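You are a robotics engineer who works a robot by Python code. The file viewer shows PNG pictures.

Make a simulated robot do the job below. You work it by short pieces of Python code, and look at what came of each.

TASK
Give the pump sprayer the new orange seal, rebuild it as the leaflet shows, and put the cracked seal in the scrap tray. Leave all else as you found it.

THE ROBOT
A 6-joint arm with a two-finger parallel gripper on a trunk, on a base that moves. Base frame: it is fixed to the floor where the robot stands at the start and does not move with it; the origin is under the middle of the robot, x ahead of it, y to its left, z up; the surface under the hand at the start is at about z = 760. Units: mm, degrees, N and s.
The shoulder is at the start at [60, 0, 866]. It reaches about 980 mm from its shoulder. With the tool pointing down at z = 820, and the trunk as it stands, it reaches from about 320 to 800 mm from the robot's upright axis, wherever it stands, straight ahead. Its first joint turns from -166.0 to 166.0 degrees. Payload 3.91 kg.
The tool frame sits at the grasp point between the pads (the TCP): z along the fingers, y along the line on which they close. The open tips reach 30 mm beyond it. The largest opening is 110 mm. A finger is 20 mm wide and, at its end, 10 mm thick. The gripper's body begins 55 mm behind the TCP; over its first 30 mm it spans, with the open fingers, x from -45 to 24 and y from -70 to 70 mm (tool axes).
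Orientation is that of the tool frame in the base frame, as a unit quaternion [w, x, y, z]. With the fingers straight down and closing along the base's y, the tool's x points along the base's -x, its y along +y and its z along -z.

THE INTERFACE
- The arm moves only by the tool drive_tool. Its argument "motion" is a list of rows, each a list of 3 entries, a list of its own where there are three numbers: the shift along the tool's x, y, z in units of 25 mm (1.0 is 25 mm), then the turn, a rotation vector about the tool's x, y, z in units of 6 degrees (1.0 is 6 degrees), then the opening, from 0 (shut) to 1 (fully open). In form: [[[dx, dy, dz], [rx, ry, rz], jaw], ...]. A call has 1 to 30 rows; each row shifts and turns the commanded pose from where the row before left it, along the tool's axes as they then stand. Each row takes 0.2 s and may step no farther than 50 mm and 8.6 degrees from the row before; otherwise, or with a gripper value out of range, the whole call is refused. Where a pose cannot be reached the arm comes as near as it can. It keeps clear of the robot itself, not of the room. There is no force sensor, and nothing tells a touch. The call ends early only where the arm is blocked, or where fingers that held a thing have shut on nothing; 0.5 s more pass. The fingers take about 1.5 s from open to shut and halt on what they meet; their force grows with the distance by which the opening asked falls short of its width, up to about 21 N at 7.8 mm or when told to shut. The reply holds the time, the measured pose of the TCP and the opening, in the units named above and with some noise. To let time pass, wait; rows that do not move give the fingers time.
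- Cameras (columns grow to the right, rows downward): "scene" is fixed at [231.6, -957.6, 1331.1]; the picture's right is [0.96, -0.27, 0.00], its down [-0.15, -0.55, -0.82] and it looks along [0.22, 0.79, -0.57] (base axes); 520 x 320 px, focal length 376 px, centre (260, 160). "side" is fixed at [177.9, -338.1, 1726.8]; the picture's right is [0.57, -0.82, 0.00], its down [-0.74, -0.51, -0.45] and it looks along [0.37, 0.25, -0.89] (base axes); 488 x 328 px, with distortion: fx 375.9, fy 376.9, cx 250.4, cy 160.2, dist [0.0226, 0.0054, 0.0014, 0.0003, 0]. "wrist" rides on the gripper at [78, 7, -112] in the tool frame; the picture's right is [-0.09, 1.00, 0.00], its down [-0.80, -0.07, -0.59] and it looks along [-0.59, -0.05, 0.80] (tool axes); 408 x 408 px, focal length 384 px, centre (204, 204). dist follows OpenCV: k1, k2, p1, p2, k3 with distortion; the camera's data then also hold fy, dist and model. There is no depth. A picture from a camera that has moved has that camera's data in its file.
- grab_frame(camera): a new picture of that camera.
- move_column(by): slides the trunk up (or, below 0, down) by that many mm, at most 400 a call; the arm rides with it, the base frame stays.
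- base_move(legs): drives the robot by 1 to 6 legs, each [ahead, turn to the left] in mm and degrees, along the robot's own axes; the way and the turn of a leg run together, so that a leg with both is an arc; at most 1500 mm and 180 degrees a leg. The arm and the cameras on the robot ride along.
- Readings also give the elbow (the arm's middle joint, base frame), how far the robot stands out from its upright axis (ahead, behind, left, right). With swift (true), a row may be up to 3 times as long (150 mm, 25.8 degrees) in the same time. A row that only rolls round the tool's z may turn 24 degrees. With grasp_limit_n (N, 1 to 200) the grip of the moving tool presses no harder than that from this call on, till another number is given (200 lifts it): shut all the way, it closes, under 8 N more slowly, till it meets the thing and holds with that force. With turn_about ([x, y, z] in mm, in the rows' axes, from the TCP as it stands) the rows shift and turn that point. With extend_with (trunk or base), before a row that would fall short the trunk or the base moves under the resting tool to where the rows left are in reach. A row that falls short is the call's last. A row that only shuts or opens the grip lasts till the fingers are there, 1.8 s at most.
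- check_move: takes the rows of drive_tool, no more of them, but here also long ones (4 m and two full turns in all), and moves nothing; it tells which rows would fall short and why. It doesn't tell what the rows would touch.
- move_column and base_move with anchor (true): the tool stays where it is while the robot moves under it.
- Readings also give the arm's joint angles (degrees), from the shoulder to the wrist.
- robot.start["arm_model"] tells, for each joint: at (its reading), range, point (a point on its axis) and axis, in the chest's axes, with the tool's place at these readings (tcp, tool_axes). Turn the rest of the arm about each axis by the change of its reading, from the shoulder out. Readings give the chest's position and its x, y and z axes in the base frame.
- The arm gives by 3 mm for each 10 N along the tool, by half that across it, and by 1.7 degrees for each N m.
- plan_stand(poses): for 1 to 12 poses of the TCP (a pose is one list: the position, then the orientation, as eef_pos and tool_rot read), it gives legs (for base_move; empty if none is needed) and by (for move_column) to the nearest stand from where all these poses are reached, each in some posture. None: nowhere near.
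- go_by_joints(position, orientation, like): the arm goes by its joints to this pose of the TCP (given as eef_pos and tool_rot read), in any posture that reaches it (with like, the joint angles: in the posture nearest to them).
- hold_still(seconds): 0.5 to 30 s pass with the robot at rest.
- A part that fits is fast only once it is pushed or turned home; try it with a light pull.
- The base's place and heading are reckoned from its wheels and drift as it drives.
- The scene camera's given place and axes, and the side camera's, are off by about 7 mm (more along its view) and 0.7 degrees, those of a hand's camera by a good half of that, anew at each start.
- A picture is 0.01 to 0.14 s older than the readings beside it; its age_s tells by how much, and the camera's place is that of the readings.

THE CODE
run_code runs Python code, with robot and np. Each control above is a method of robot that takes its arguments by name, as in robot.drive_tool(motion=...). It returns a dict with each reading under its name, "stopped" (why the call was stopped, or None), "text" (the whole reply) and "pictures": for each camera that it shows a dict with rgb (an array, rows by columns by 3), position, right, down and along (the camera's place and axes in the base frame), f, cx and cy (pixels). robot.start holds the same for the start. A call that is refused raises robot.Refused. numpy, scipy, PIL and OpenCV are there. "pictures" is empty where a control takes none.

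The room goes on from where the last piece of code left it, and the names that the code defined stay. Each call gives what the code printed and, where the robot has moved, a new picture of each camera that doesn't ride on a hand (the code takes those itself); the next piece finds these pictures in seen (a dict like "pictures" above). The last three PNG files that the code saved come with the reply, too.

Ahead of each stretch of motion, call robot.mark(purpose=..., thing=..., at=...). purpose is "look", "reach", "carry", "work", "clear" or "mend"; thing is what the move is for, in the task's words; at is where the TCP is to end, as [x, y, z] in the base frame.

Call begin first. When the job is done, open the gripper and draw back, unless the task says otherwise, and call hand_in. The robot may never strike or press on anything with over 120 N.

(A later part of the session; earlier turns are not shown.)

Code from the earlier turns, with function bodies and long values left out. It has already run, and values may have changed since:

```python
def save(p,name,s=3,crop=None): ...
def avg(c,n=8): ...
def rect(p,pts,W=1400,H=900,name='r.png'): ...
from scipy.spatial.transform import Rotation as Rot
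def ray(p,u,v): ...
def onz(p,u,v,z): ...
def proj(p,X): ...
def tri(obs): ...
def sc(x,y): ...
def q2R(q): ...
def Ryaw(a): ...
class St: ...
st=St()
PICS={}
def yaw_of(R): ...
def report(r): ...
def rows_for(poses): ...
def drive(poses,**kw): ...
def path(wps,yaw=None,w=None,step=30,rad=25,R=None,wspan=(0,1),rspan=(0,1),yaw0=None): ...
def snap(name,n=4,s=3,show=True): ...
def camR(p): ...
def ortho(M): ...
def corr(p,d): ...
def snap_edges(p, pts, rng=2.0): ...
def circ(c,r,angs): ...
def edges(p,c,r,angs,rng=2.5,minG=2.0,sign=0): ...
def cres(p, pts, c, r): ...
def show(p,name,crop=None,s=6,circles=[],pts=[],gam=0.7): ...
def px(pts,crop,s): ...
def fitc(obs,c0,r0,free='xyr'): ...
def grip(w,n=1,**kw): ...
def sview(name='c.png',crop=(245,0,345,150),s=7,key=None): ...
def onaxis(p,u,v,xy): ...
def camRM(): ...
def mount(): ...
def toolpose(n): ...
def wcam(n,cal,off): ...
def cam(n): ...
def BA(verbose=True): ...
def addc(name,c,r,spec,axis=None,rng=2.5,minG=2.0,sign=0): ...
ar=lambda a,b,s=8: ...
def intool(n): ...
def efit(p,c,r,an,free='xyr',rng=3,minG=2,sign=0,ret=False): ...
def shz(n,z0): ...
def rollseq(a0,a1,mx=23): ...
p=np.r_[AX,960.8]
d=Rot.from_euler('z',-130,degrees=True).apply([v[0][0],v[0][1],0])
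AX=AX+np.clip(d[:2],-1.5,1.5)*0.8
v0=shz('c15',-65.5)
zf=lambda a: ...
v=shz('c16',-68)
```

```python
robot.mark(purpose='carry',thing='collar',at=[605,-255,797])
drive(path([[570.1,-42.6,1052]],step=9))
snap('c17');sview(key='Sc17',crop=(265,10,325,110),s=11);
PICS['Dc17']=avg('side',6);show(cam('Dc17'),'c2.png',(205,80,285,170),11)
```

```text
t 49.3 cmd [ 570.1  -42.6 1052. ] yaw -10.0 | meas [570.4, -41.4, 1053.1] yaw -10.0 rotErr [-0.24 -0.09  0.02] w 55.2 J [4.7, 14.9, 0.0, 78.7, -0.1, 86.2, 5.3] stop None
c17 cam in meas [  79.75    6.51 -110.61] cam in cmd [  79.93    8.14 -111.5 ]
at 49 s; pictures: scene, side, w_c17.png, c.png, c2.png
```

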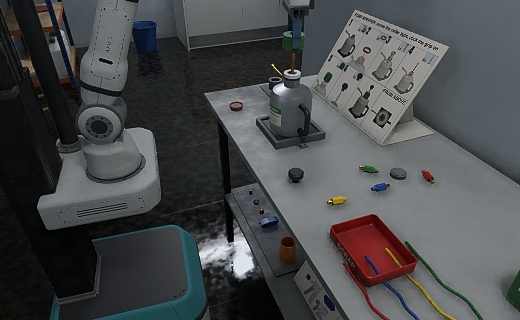

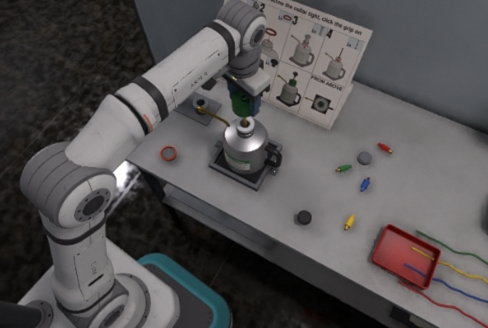

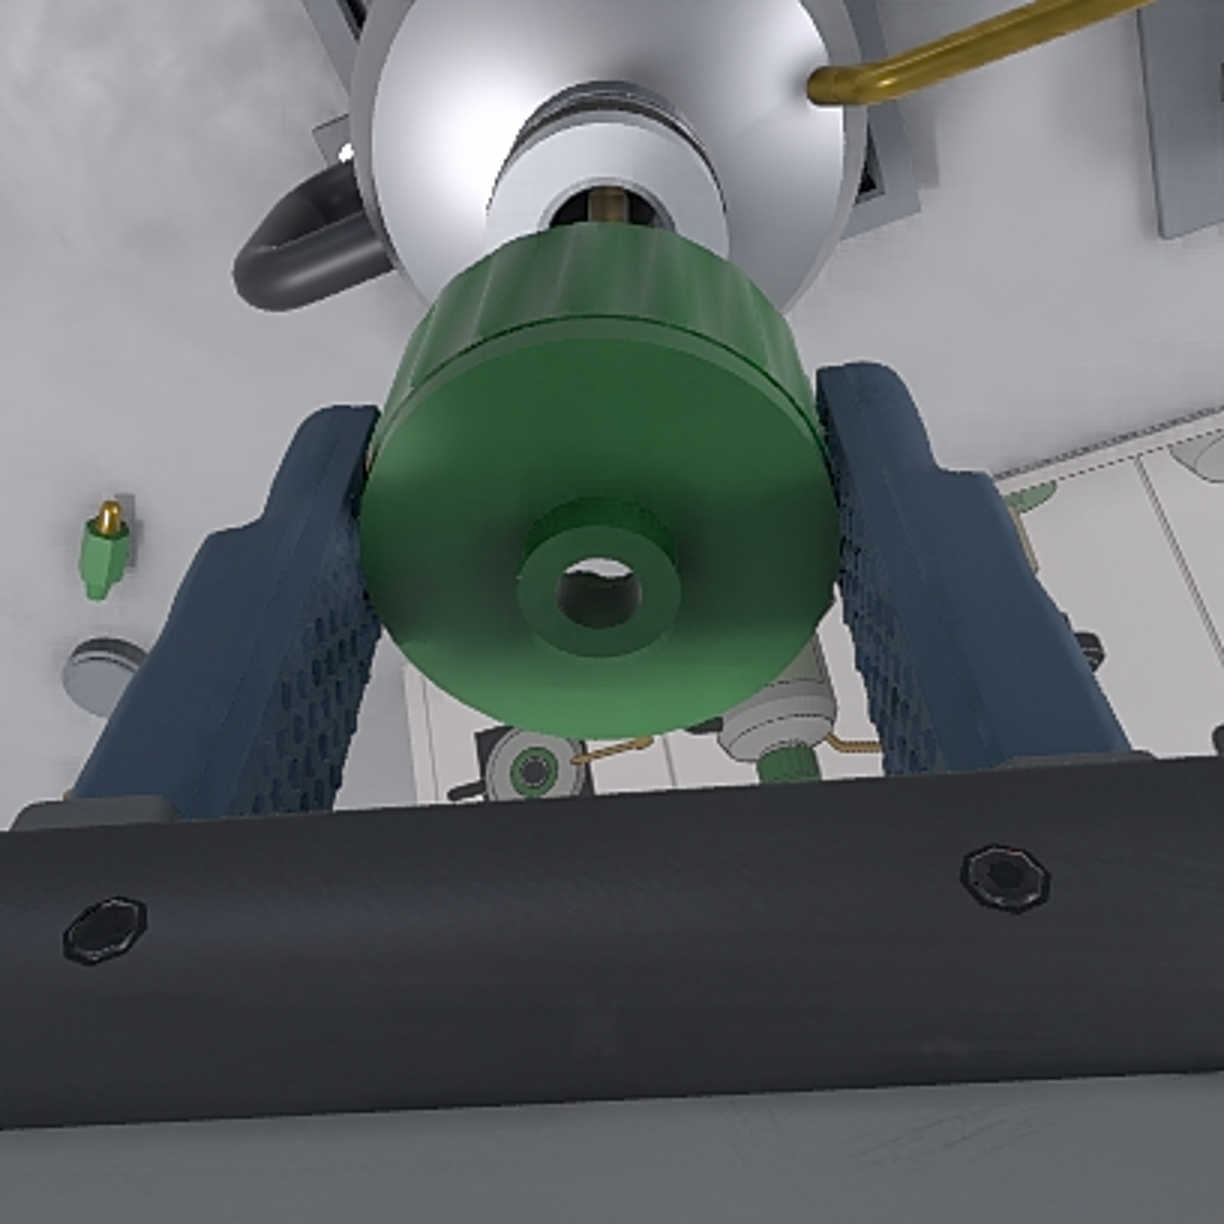

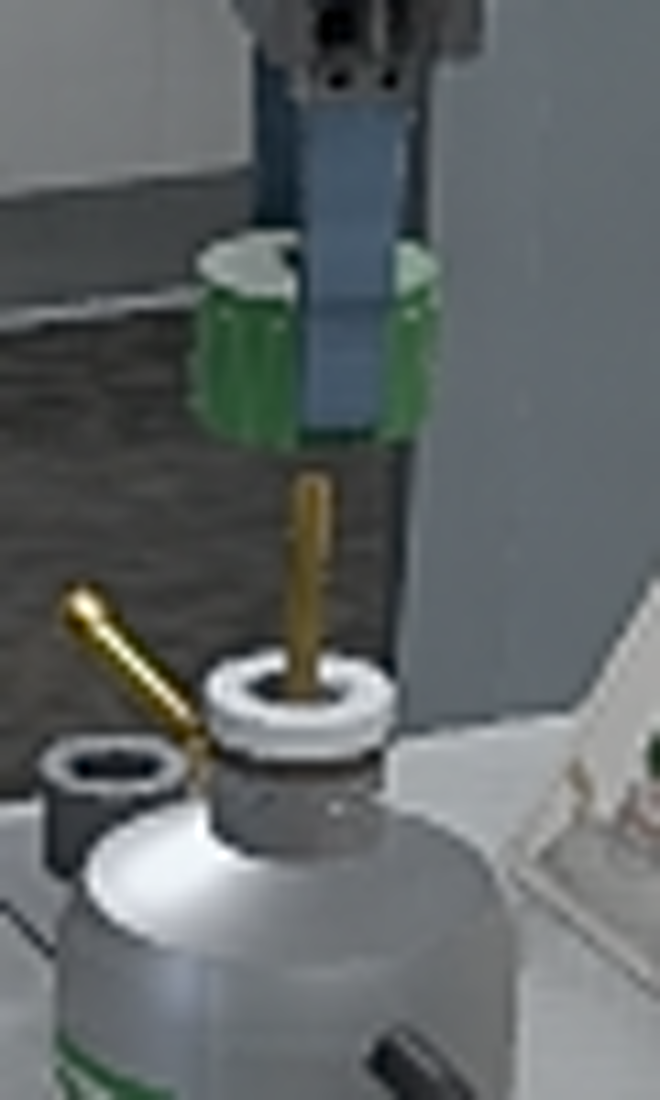

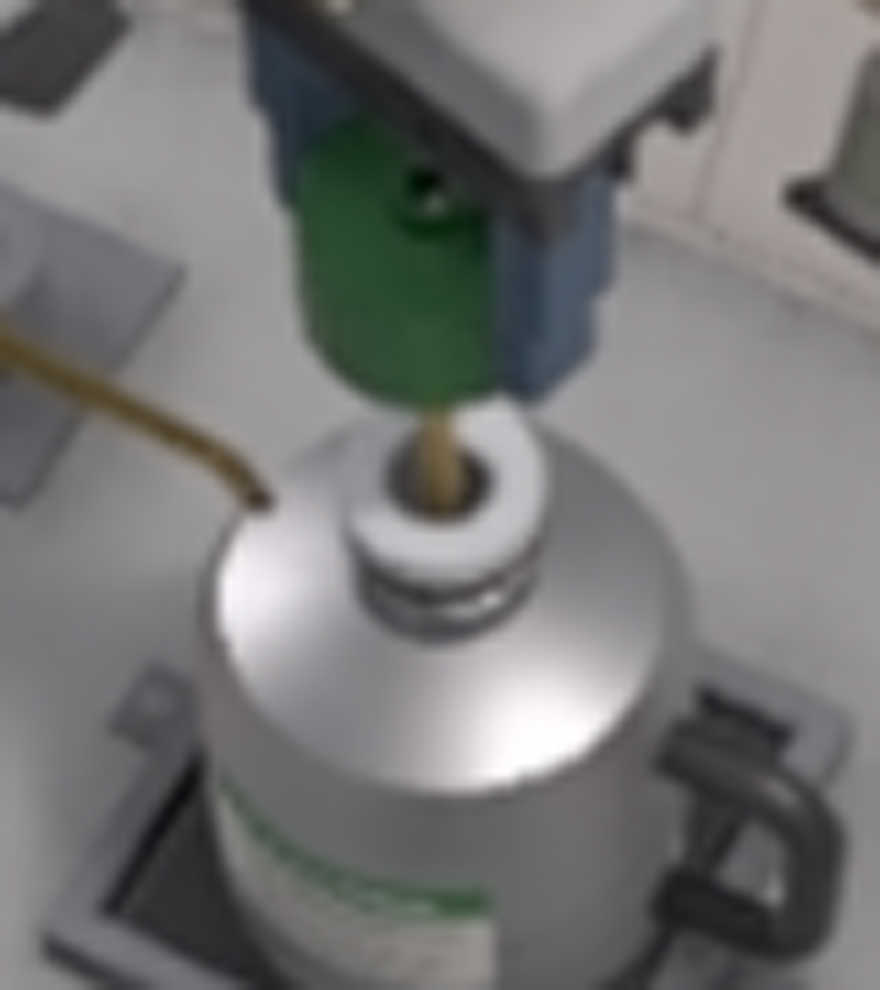

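```python
t=intool('c17')
print('top',efit(t,[0,0,-3.5],27.34,np.r_[ar(-60,60,5),ar(120,240,5)],'xyz',3))
print('bottom',efit(t,[-0.1,0.1,-36.5],28.0,ar(125,235,4),'yz',4))
print('boss',efit(t,[0,0,1.5],9,ar(130,230,8),'xyz',3,1.0))
t=intool('g3');print('knob top',efit(t,[0,0,-6],15,ar(115,245,5),'xyz',4,1.0))
t=intool('s3');print('knob top',efit(t,[0,0,-6],15,ar(115,245,5),'xyz',4,1.0))
drive(path([[595,-200,1045],[605,-255,950],[605,-255,815]],yaw=0,step=38,rad=60))
drive(path([[605,-255,797]],step=6))
snap('c18',show=False)
robot.mark(purpose='clear',thing='collar',at=[605,-255,797])
drive([(st.p,st.R,w/110) for w in (56,68)])
snap('c19');
for n in ['c18','c19']: print('top',efit(intool(n),[0,0,-3.5],27.34,np.r_[ar(-60,60,5),ar(120,240,5)],'xyz',3))
```

```text
top (array([-0.01, -0.09, -3.72, 27.34]), 0.17, 43)
bottom (array([ -0.1 ,   0.06, -37.73,  28.  ]), 0.22, 25)
boss (array([-0.1 , -0.07,  2.48,  9.  ]), 0.13, 13)
knob top (array([-1.11, -0.1 , -6.5 , 15.  ]), 0.17, 26)
knob top (array([-1.48, -0.18, -5.65, 15.  ]), 0.14, 26)
t 52.3 cmd [ 605. -255.  815.] yaw -0.0 | meas [604.4, -255.3, 814.5] yaw -0.2 rotErr [ 0.11  0.11 -0.23] w 55.2 J [25.1, 35.3, 0.0, 84.5, 0.1, 60.4, -25.0] stop None
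t 53.3 cmd [ 605. -255.  797.] yaw -0.0 | meas [604.7, -255.8, 797.2] yaw -0.2 rotErr [ 0.11  0.11 -0.23] w 55.2 J [25.1, 36.4, 0.0, 85.4, 0.0, 58.3, -24.9] stop None
c18 cam in meas [  78.76    8.21 -111.03] cam in cmd [  78.8    7.5 -111.4]
t 54.3 cmd [ 605. -255.  797.] yaw -0.0 | meas [604.9, -254.8, 795.8] yaw -0.2 rotErr [ 0.    0.11 -0.23] w 68.1 J [25.1, 36.4, 0.0, 85.6, 0.0, 58.1, -24.8] stop None
c19 cam in meas [  78.55    6.69 -111.44] cam in cmd [  78.4    7.2 -110.4]
top (array([ 0.04, -0.02, -3.75, 27.34]), 0.14, 45)
top (array([-0.26, -0.09, -2.84, 27.34]), 0.15, 44)
at 54 s; pictures: scene, side, w_c19.png
```

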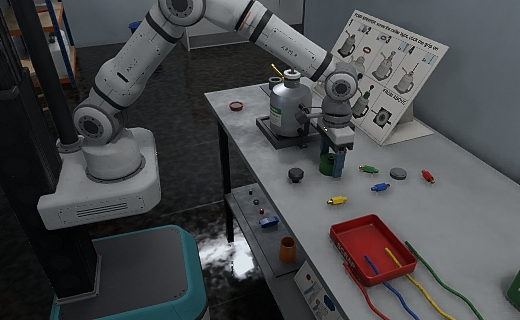

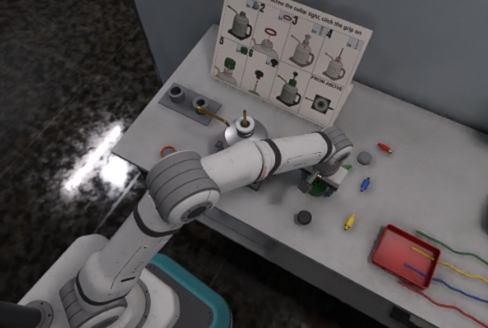

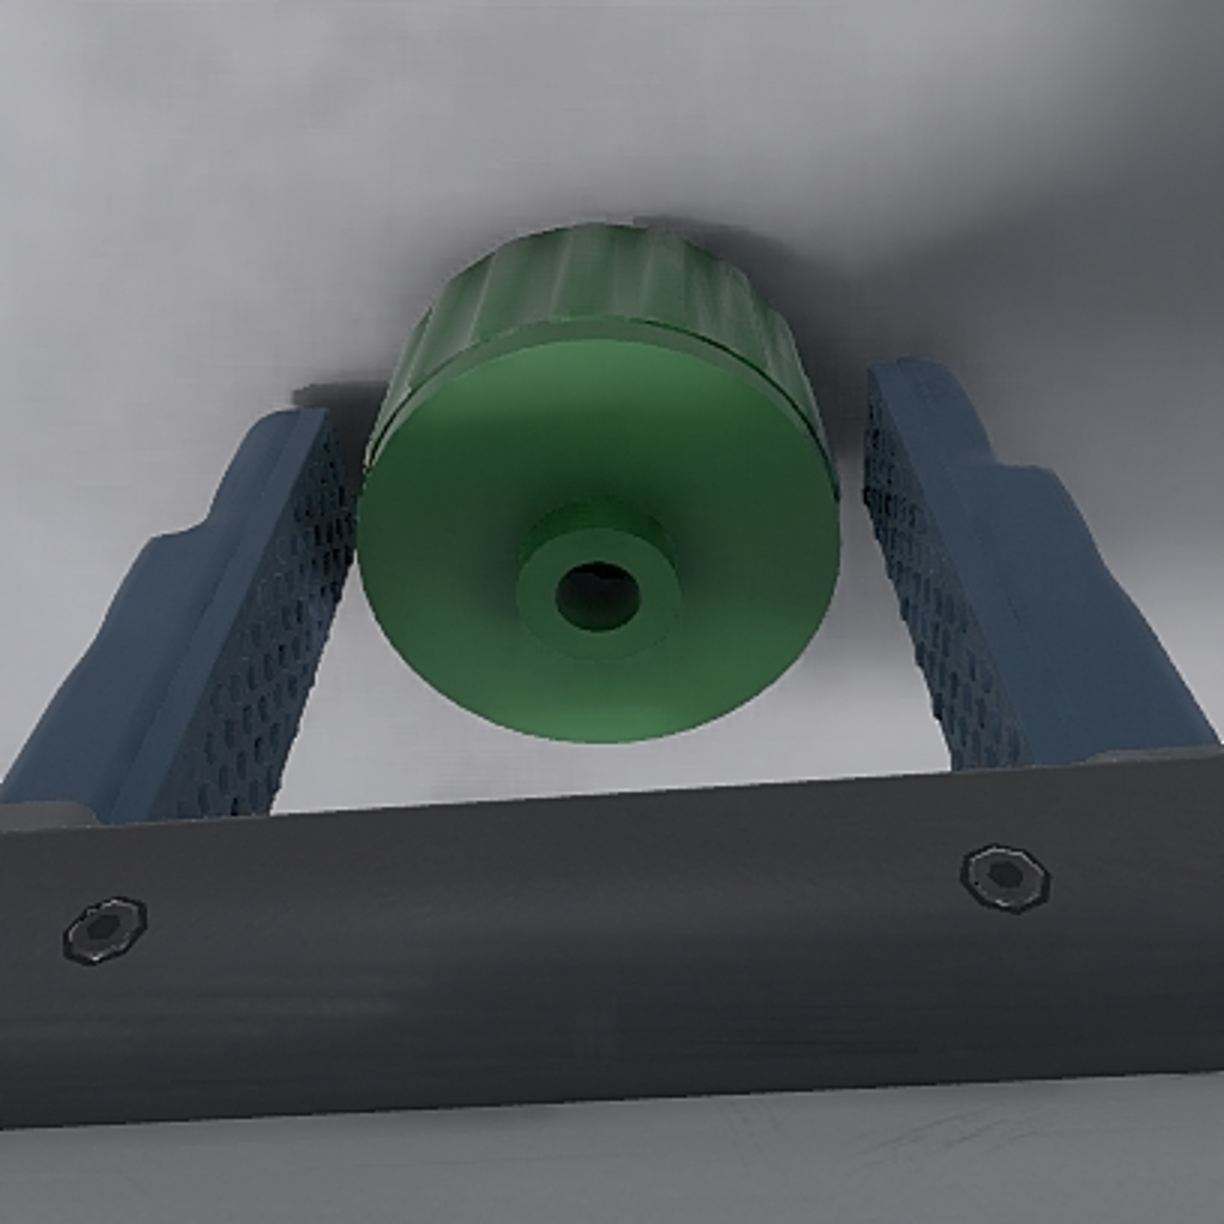

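```python
robot.mark(purpose='reach',thing='pump rod',at=[570,-42.6,995])
drive(path([[605,-255,900],[580,-140,1050],[570,-42.6,1050],[570,-42.6,1030]],w=36,step=38,rad=45,wspan=(0.35,0.9)))
snap('r1');
c=cam('r1');print(efit(c,[*AX,895.3],51.87,np.r_[ar(85,130,3),ar(230,300,3)],'xyz',4))
show(c,'c.png',(130,10,280,190),7)
```

```text
t 57.5 cmd [ 570.   -42.6 1030. ] yaw -0.0 | meas [569.3, -42.7, 1028.4] yaw -0.1 rotErr [ 0.11 -0.   -0.11] w 35.9 J [4.9, 14.8, 0.0, 82.3, 0.1, 82.7, -4.7] stop None
r1 cam in meas [  79.71    6.16 -110.69] cam in cmd [  80.4    6.  -109.1]
(array([569.49, -42.45, 894.88,  51.87]), 0.14, 35)
at 57 s; pictures: scene, side, w_r1.png, c.png
```

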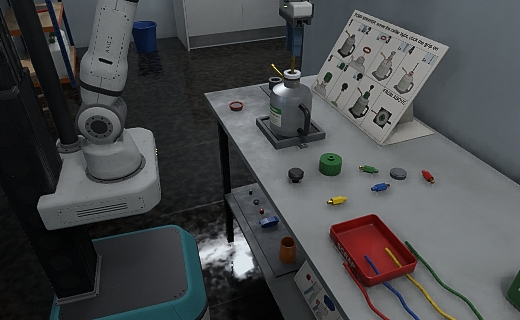

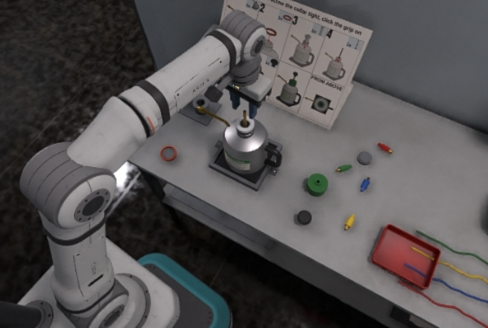

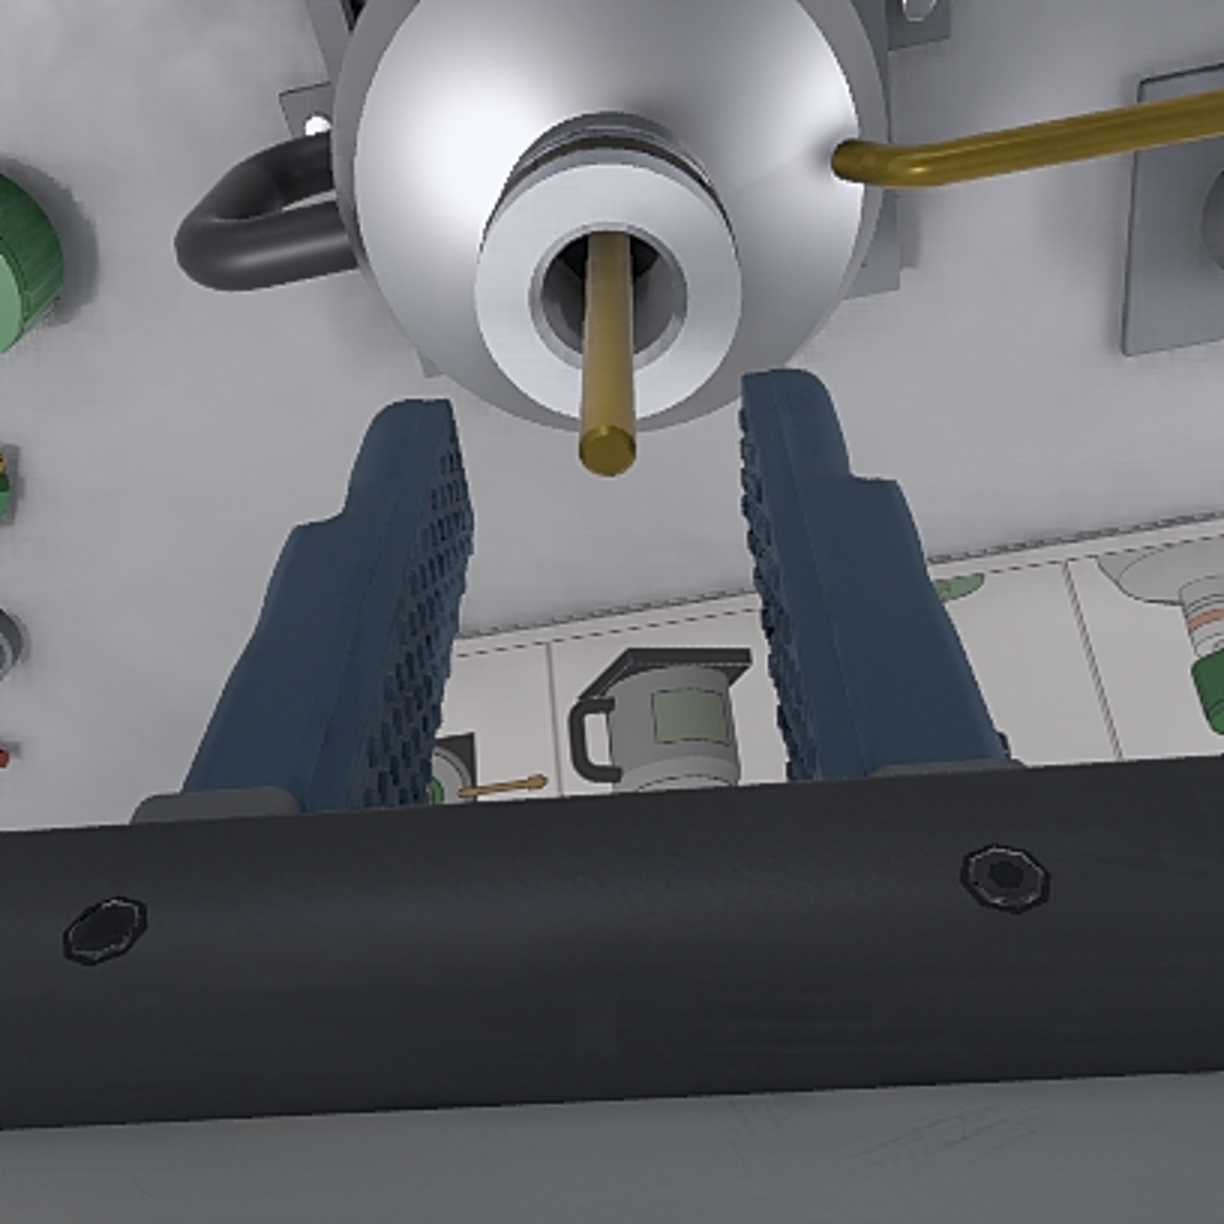

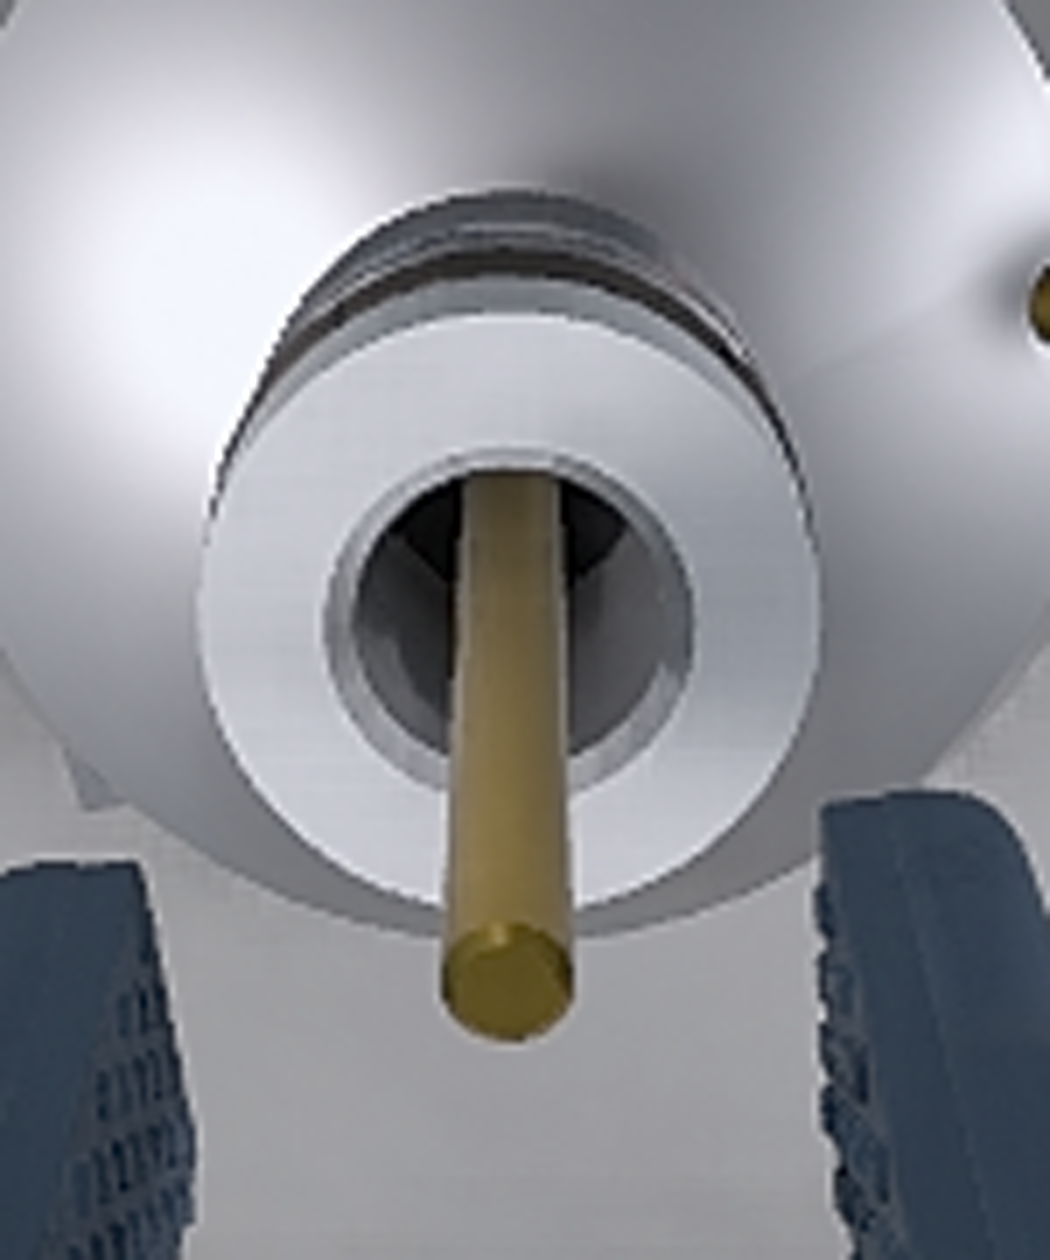

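```python
c=cam('r1');cr=(130,10);A0=[569.5,-42.4]
for n,pts,z,r in [('flange top',[(505,312),(197,600),(822,600),(300,385),(715,385),(300,835),(720,835),(420,903),(600,900)],944,23),
  ('flange bot',[(505,275),(330,337),(680,330),(420,288),(590,286)],936,23),
  ('seal bot',[(505,245),(330,310),(680,300),(420,259),(590,257)],931,23),
  ('chamfer',[(505,446),(321,625),(695,615),(380,495),(635,492),(400,770),(620,768)],944,13),
  ('bore',[(505,470),(355,610),(675,610),(410,505),(610,500),(420,745),(600,745)],941,12),
  ('neck base',[(505,190),(350,245),(650,232),(420,205),(590,203)],910,20)]:
    print(n,fitc([(c,px(pts,cr,7))],[*A0,z],r,'yzr'))
print('rod top',onz(c,130+508/7,10+990/7,998),onaxis(c,130+508/7,10+990/7,A0))
cS=cam('Sc17');cD=cam('Dg1');c0=cam('s0')
u=np.array(A0)-cS['position'][:2];u/=np.linalg.norm(u)
for n,y,r in [('flange top',722,23),('flange bot',760,23),('seal bot',782,23),('neck base',858,20)]: print(n,onaxis(cS,265+300/11,10+y/11,A0-u*r))
k1=tri([(c0,310+277/8,100+1042/8),(cD,150+305/6,60+256/6)]);print('socket1',k1)
k2=tri([(cS,265+116/11,10+765/11),(cD,150+153/6,60+183/6)]);print('socket2',k2)
k=k1[0]
print('outer',fitc([(c0,px([(87,1075),(464,1010),(300,902),(240,1184),(150,965),(400,1120)],(310,100),8))],k,22))
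print('cham',fitc([(c0,px([(168,1060),(385,1025),(290,962),(255,1124)],(310,100),8))],k,12))
print('bore',fitc([(c0,px([(183,1050),(362,1020),(290,970),(250,1105)],(310,100),8))],k-[0,0,2],12))
```

```text
flange top (array([569.5 , -42.43, 945.23,  22.79]), 0.16)
flange bot (array([569.5 , -42.41, 932.79,  21.87]), 0.05)
seal bot (array([569.5 , -42.32, 926.17,  22.23]), 0.08)
chamfer (array([569.5 , -42.47, 945.05,  13.61]), 0.12)
bore (array([569.5 , -42.1 , 944.01,  11.62]), 0.29)
neck base (array([569.5 , -42.54, 907.14,  21.7 ]), 0.04)
rod top [570.05 -42.36 998.  ] [569.51 -42.3  998.99]
flange top [561.54 -63.98 945.13]
flange bot [561.91 -64.12 935.4 ]
seal bot [562.12 -64.2  929.72]
neck base [563.92 -61.67 908.49]
socket1 (array([627.48, 164.7 , 799.77]), array([0.65, 0.65]))
socket2 (array([618.41, 255.49, 799.83]), array([0.32, 0.32]))
outer (array([628.91, 165.08, 799.77,  24.04]), 0.3)
cham (array([628.4 , 165.28, 799.77,  13.92]), 0.03)
bore (array([629.11, 165.45, 797.77,  11.58]), 0.06)
at 57 s; pictures: none, as the robot has not moved
```

```python
drive(path([[570.2,-42.4,994]],w=22,step=12))
snap('r2',show=False)
grip(0)
snap('r3',show=False)
for n in ['r1','r2','r3']: print(n,efit(intool(n),[0,0,945.2-PICS[n]['cmd_p'][2]+0.7],22.8,ar(105,255,5),'xyz',3))
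robot.mark(purpose='carry',thing='pump rod',at=[628,165,875])
drive(path([[570.2,-42.4,1085]],step=12))
snap('r4');sview(key='Sr4',crop=(265,0,325,100),s=11);
```

```text
t 58.6 cmd [570.2 -42.4 994. ] yaw -0.0 | meas [571.0, -41.8, 993.1] yaw -0.1 rotErr [ 0.11 -0.   -0.11] w 21.8 J [4.9, 15.3, 0.0, 87.3, 0.1, 77.3, -4.7] stop None
r2 cam in meas [  81.51    6.06 -111.19] cam in cmd [  80.7    6.6 -110.3]
t 59.4 cmd [570.2 -42.4 994. ] yaw -0.0 | meas [569.9, -43.3, 993.3] yaw -0.1 rotErr [ 0.11 -0.   -0.11] w 7.2 J [4.9, 15.3, 0.0, 87.1, 0.1, 77.5, -4.7] stop None
r3 cam in meas [  79.61    7.17 -112.19] cam in cmd [  79.9    6.2 -111.5]
r1 (array([ -0.11,   0.54, -82.03,  22.8 ]), 0.13, 18)
r2 (array([  0.43,   0.38, -49.35,  22.8 ]), 0.17, 26)
r3 (array([  0.14,   0.38, -49.65,  22.8 ]), 0.14, 25)
t 61.7 cmd [ 570.2  -42.4 1085. ] yaw -0.0 | meas [570.9, -42.0, 1083.9] yaw -0.1 rotErr [ 0.11 -0.   -0.11] w 7.1 J [4.8, 15.4, 0.0, 73.0, 0.2, 91.4, -4.6] stop None
r4 cam in meas [  79.81    7.16 -110.09] cam in cmd [  79.1    7.5 -109. ]
at 62 s; pictures: scene, side, w_r4.png, c.png
```

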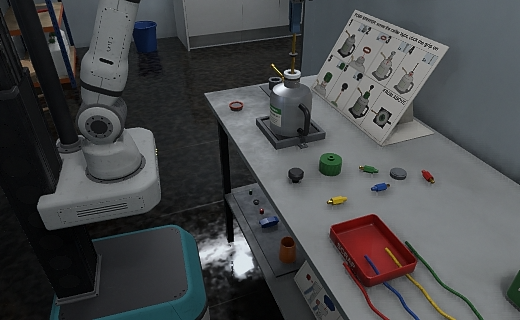

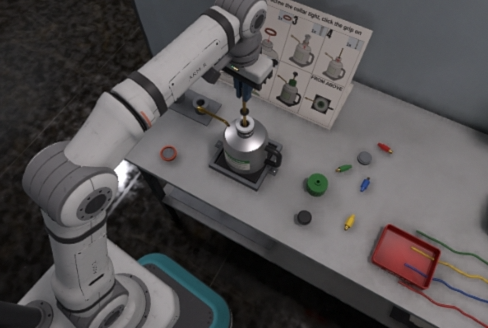

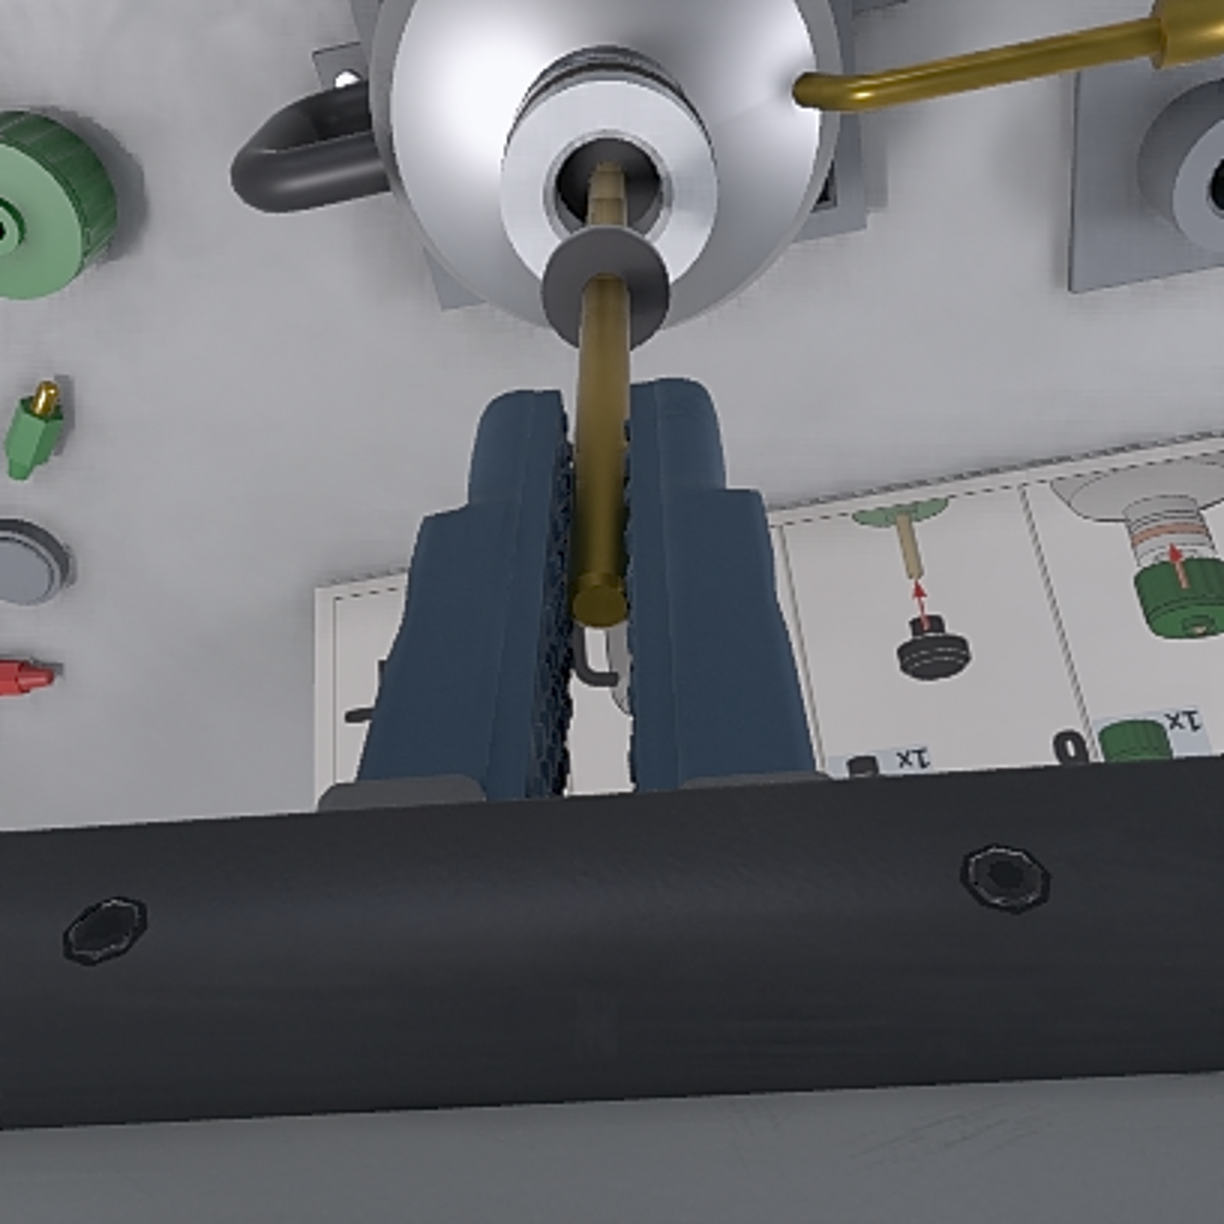

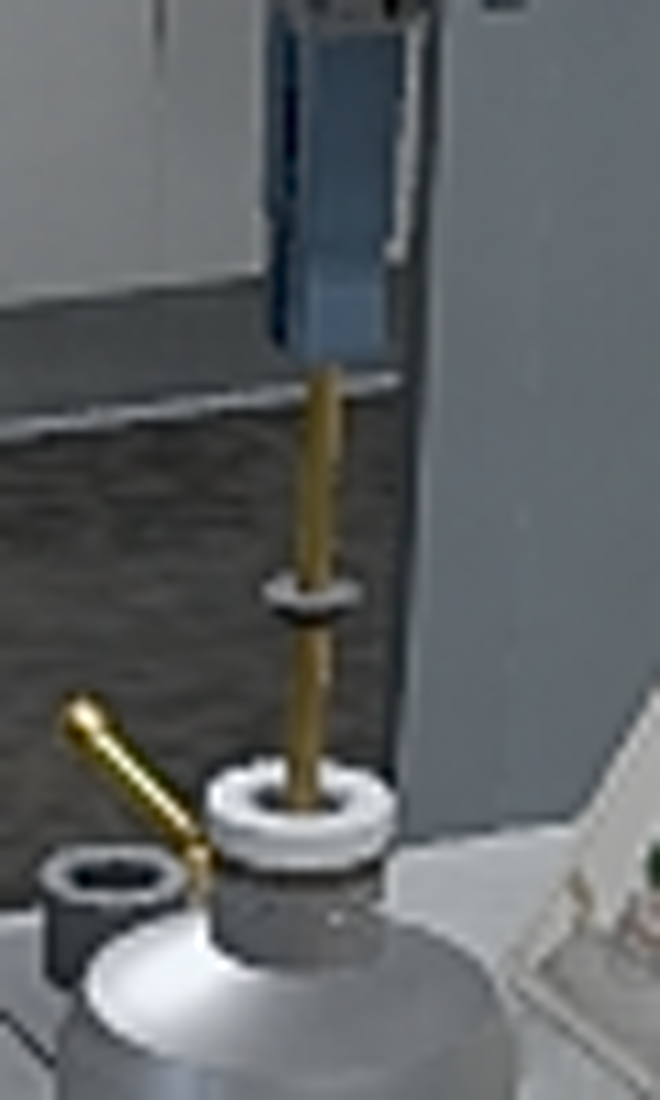

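```python
drive(path([[570.2,-42.4,1135]],step=14))
snap('r5');sview(key='Sr5',crop=(265,0,325,100),s=11);
show(intool('r5'),'c2.png',(160,0,250,130),9)
```

```text
t 63.2 cmd [ 570.2  -42.4 1135. ] yaw -0.0 | meas [569.9, -41.3, 1134.2] yaw -0.1 rotErr [ 0.11 -0.   -0.11] w 7.1 J [4.7, 17.0, 0.0, 62.8, 0.1, 100.0, -4.5] stop None
r5 cam in meas [  79.81    6.36 -109.69] cam in cmd [  80.1    7.4 -108.9]
at 63 s; pictures: scene, side, w_r5.png, c.png, c2.png
```

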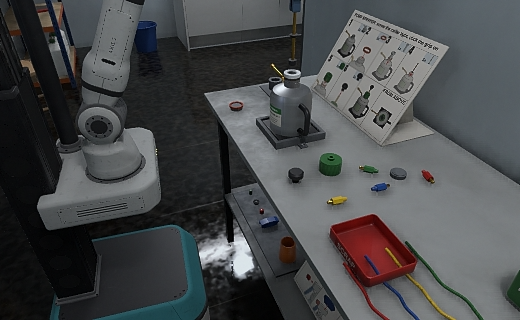

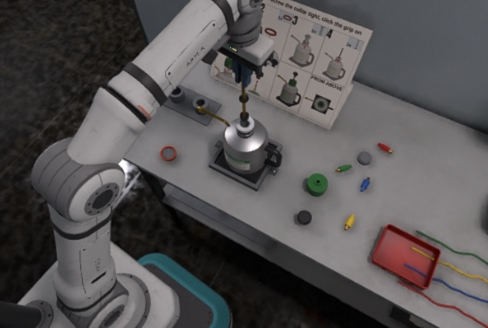

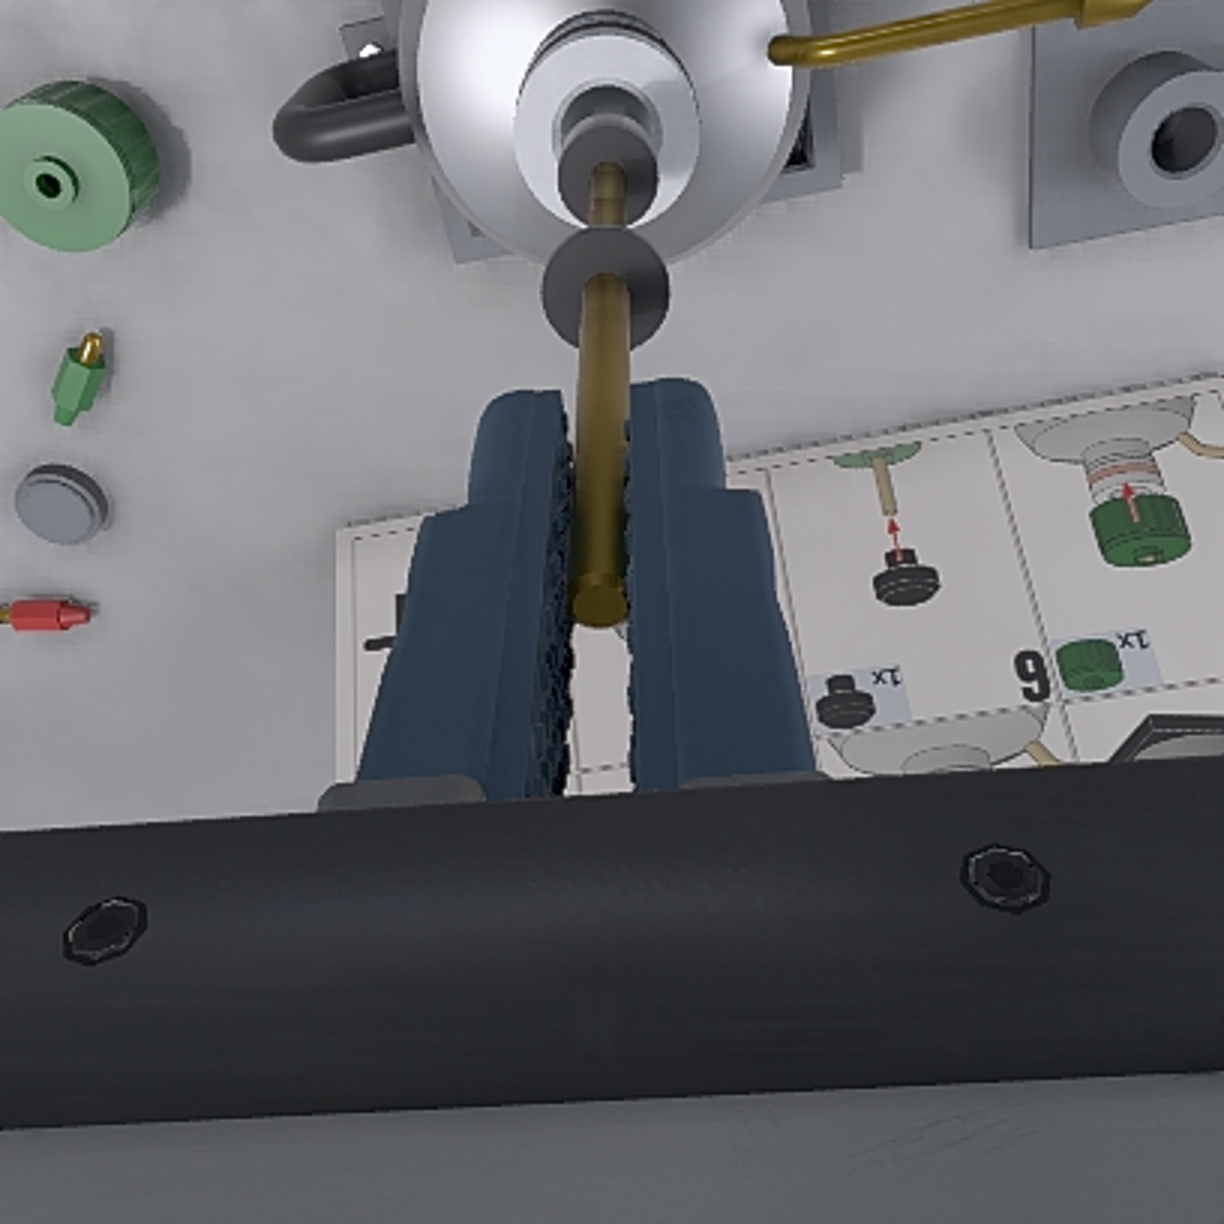

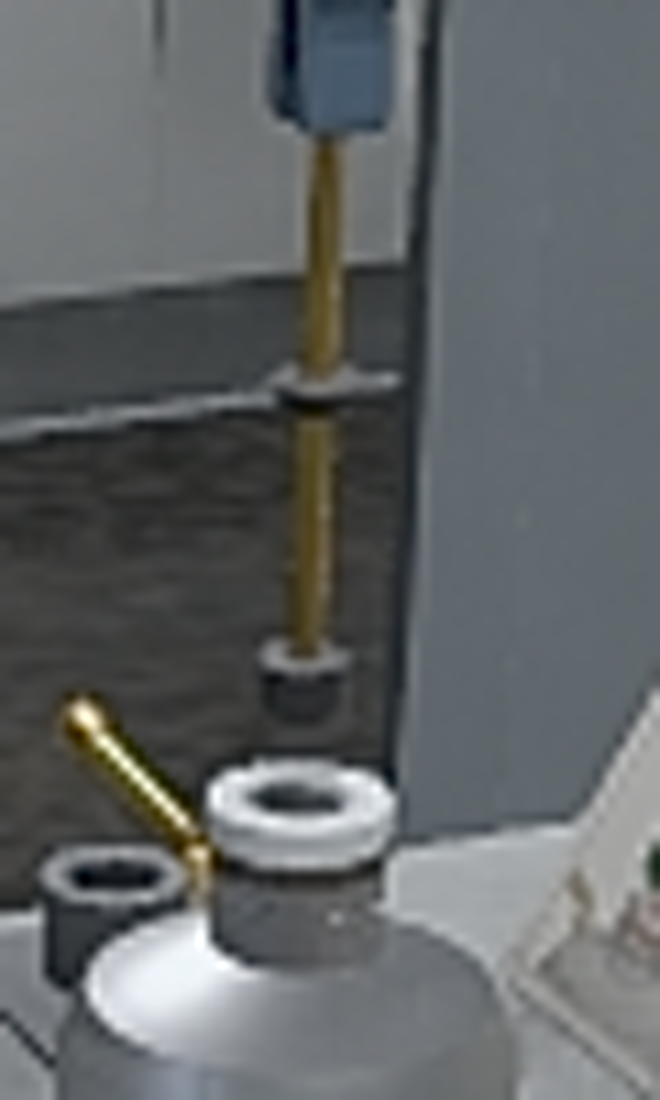

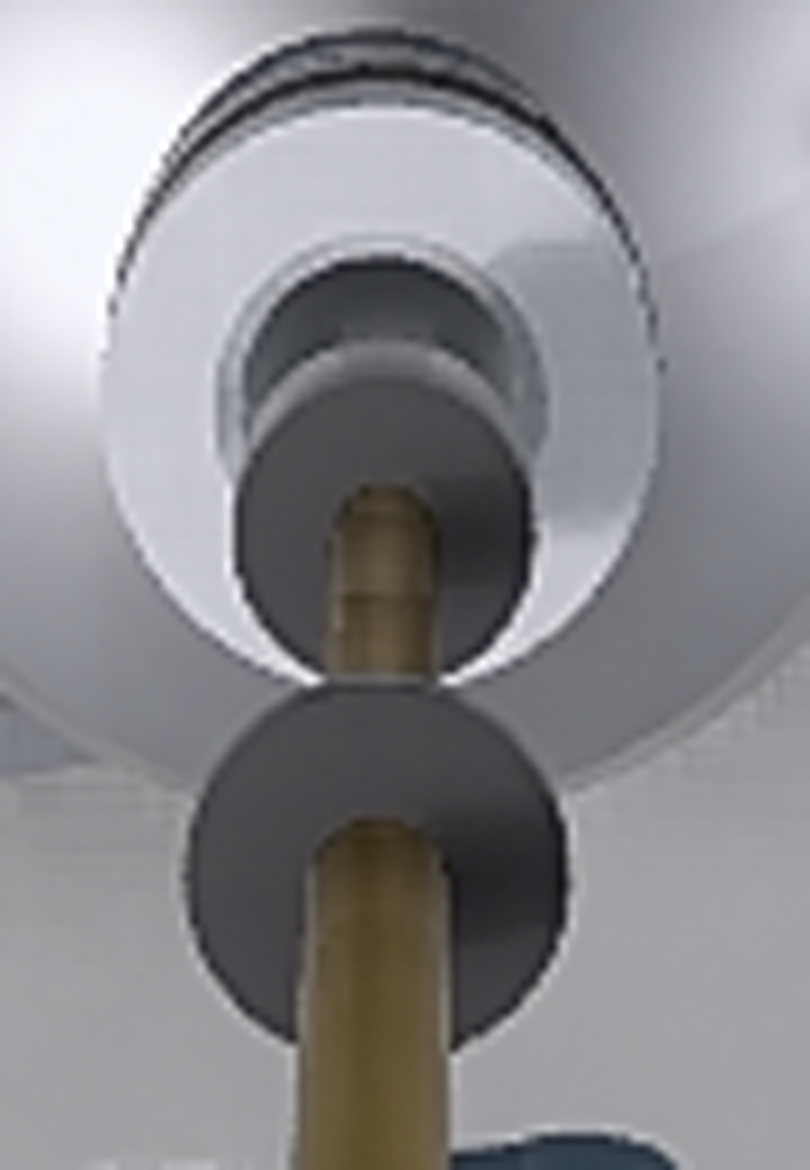

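```python
cS=cam('Sr5');T=toolpose('r5')[0]
for n,x,y in [('disc',320,383),('piston top',305,657),('piston bot',303,712)]: print(n,onaxis(cS,265+x/11,y/11,T[:2])-T)
t=intool('r5')
pt=px([(385,376),(232,535),(538,530),(275,425),(495,422),(270,640),(495,645)],(160,0),9);dt=px([(380,686),(186,880),(572,875),(235,750),(520,745),(235,1000),(520,1005)],(160,0),9)
print('piston',fitc([(t,pt)],[0,0,-152],11),'disc',fitc([(t,dt)],[0,0,-87],11))
c=cam('r5');print('sock',efit(c,[628,165,800],13.9,ar(170,370,8),'xy',2))
drive(path([[620,140,1130],[628.3,165.1,1070],[628.3,165.1,992]],step=32,rad=50))
snap('r6');
t=intool('r6');show(t,'c2.png',(160,0,250,130),9,circles=[([0,0,-191.5],24)])
print(efit(t,[0,0,-191.5],24,ar(40,320,6),'xyr',3))
```

```text
disc [  0.43  -0.16 -88.55]
piston top [  -0.35    0.13 -154.08]
piston bot [  -0.28    0.11 -167.84]
piston (array([  -0.8 ,    0.36, -152.  ,   11.16]), 0.09) disc (array([ -0.05,   0.24, -87.  ,  11.15]), 0.08)
sock (array([627.1 , 165.61, 800.  ,  13.9 ]), 0.17, 14)
t 66.2 cmd [628.3 165.1 992. ] yaw -0.0 | meas [627.1, 163.9, 990.2] yaw -0.1 rotErr [ 0.11 -0.   -0.11] w 7.1 J [-16.1, 27.5, 0.0, 69.5, 0.1, 82.8, 16.3] stop None
r6 cam in meas [  79.62    7.76 -110.78] cam in cmd [  80.8    6.5 -109. ]
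(array([   0.41,    0.03, -191.5 ,   24.04]), 0.13, 43)
at 66 s; pictures: scene, side, w_r6.png, c2.png
```

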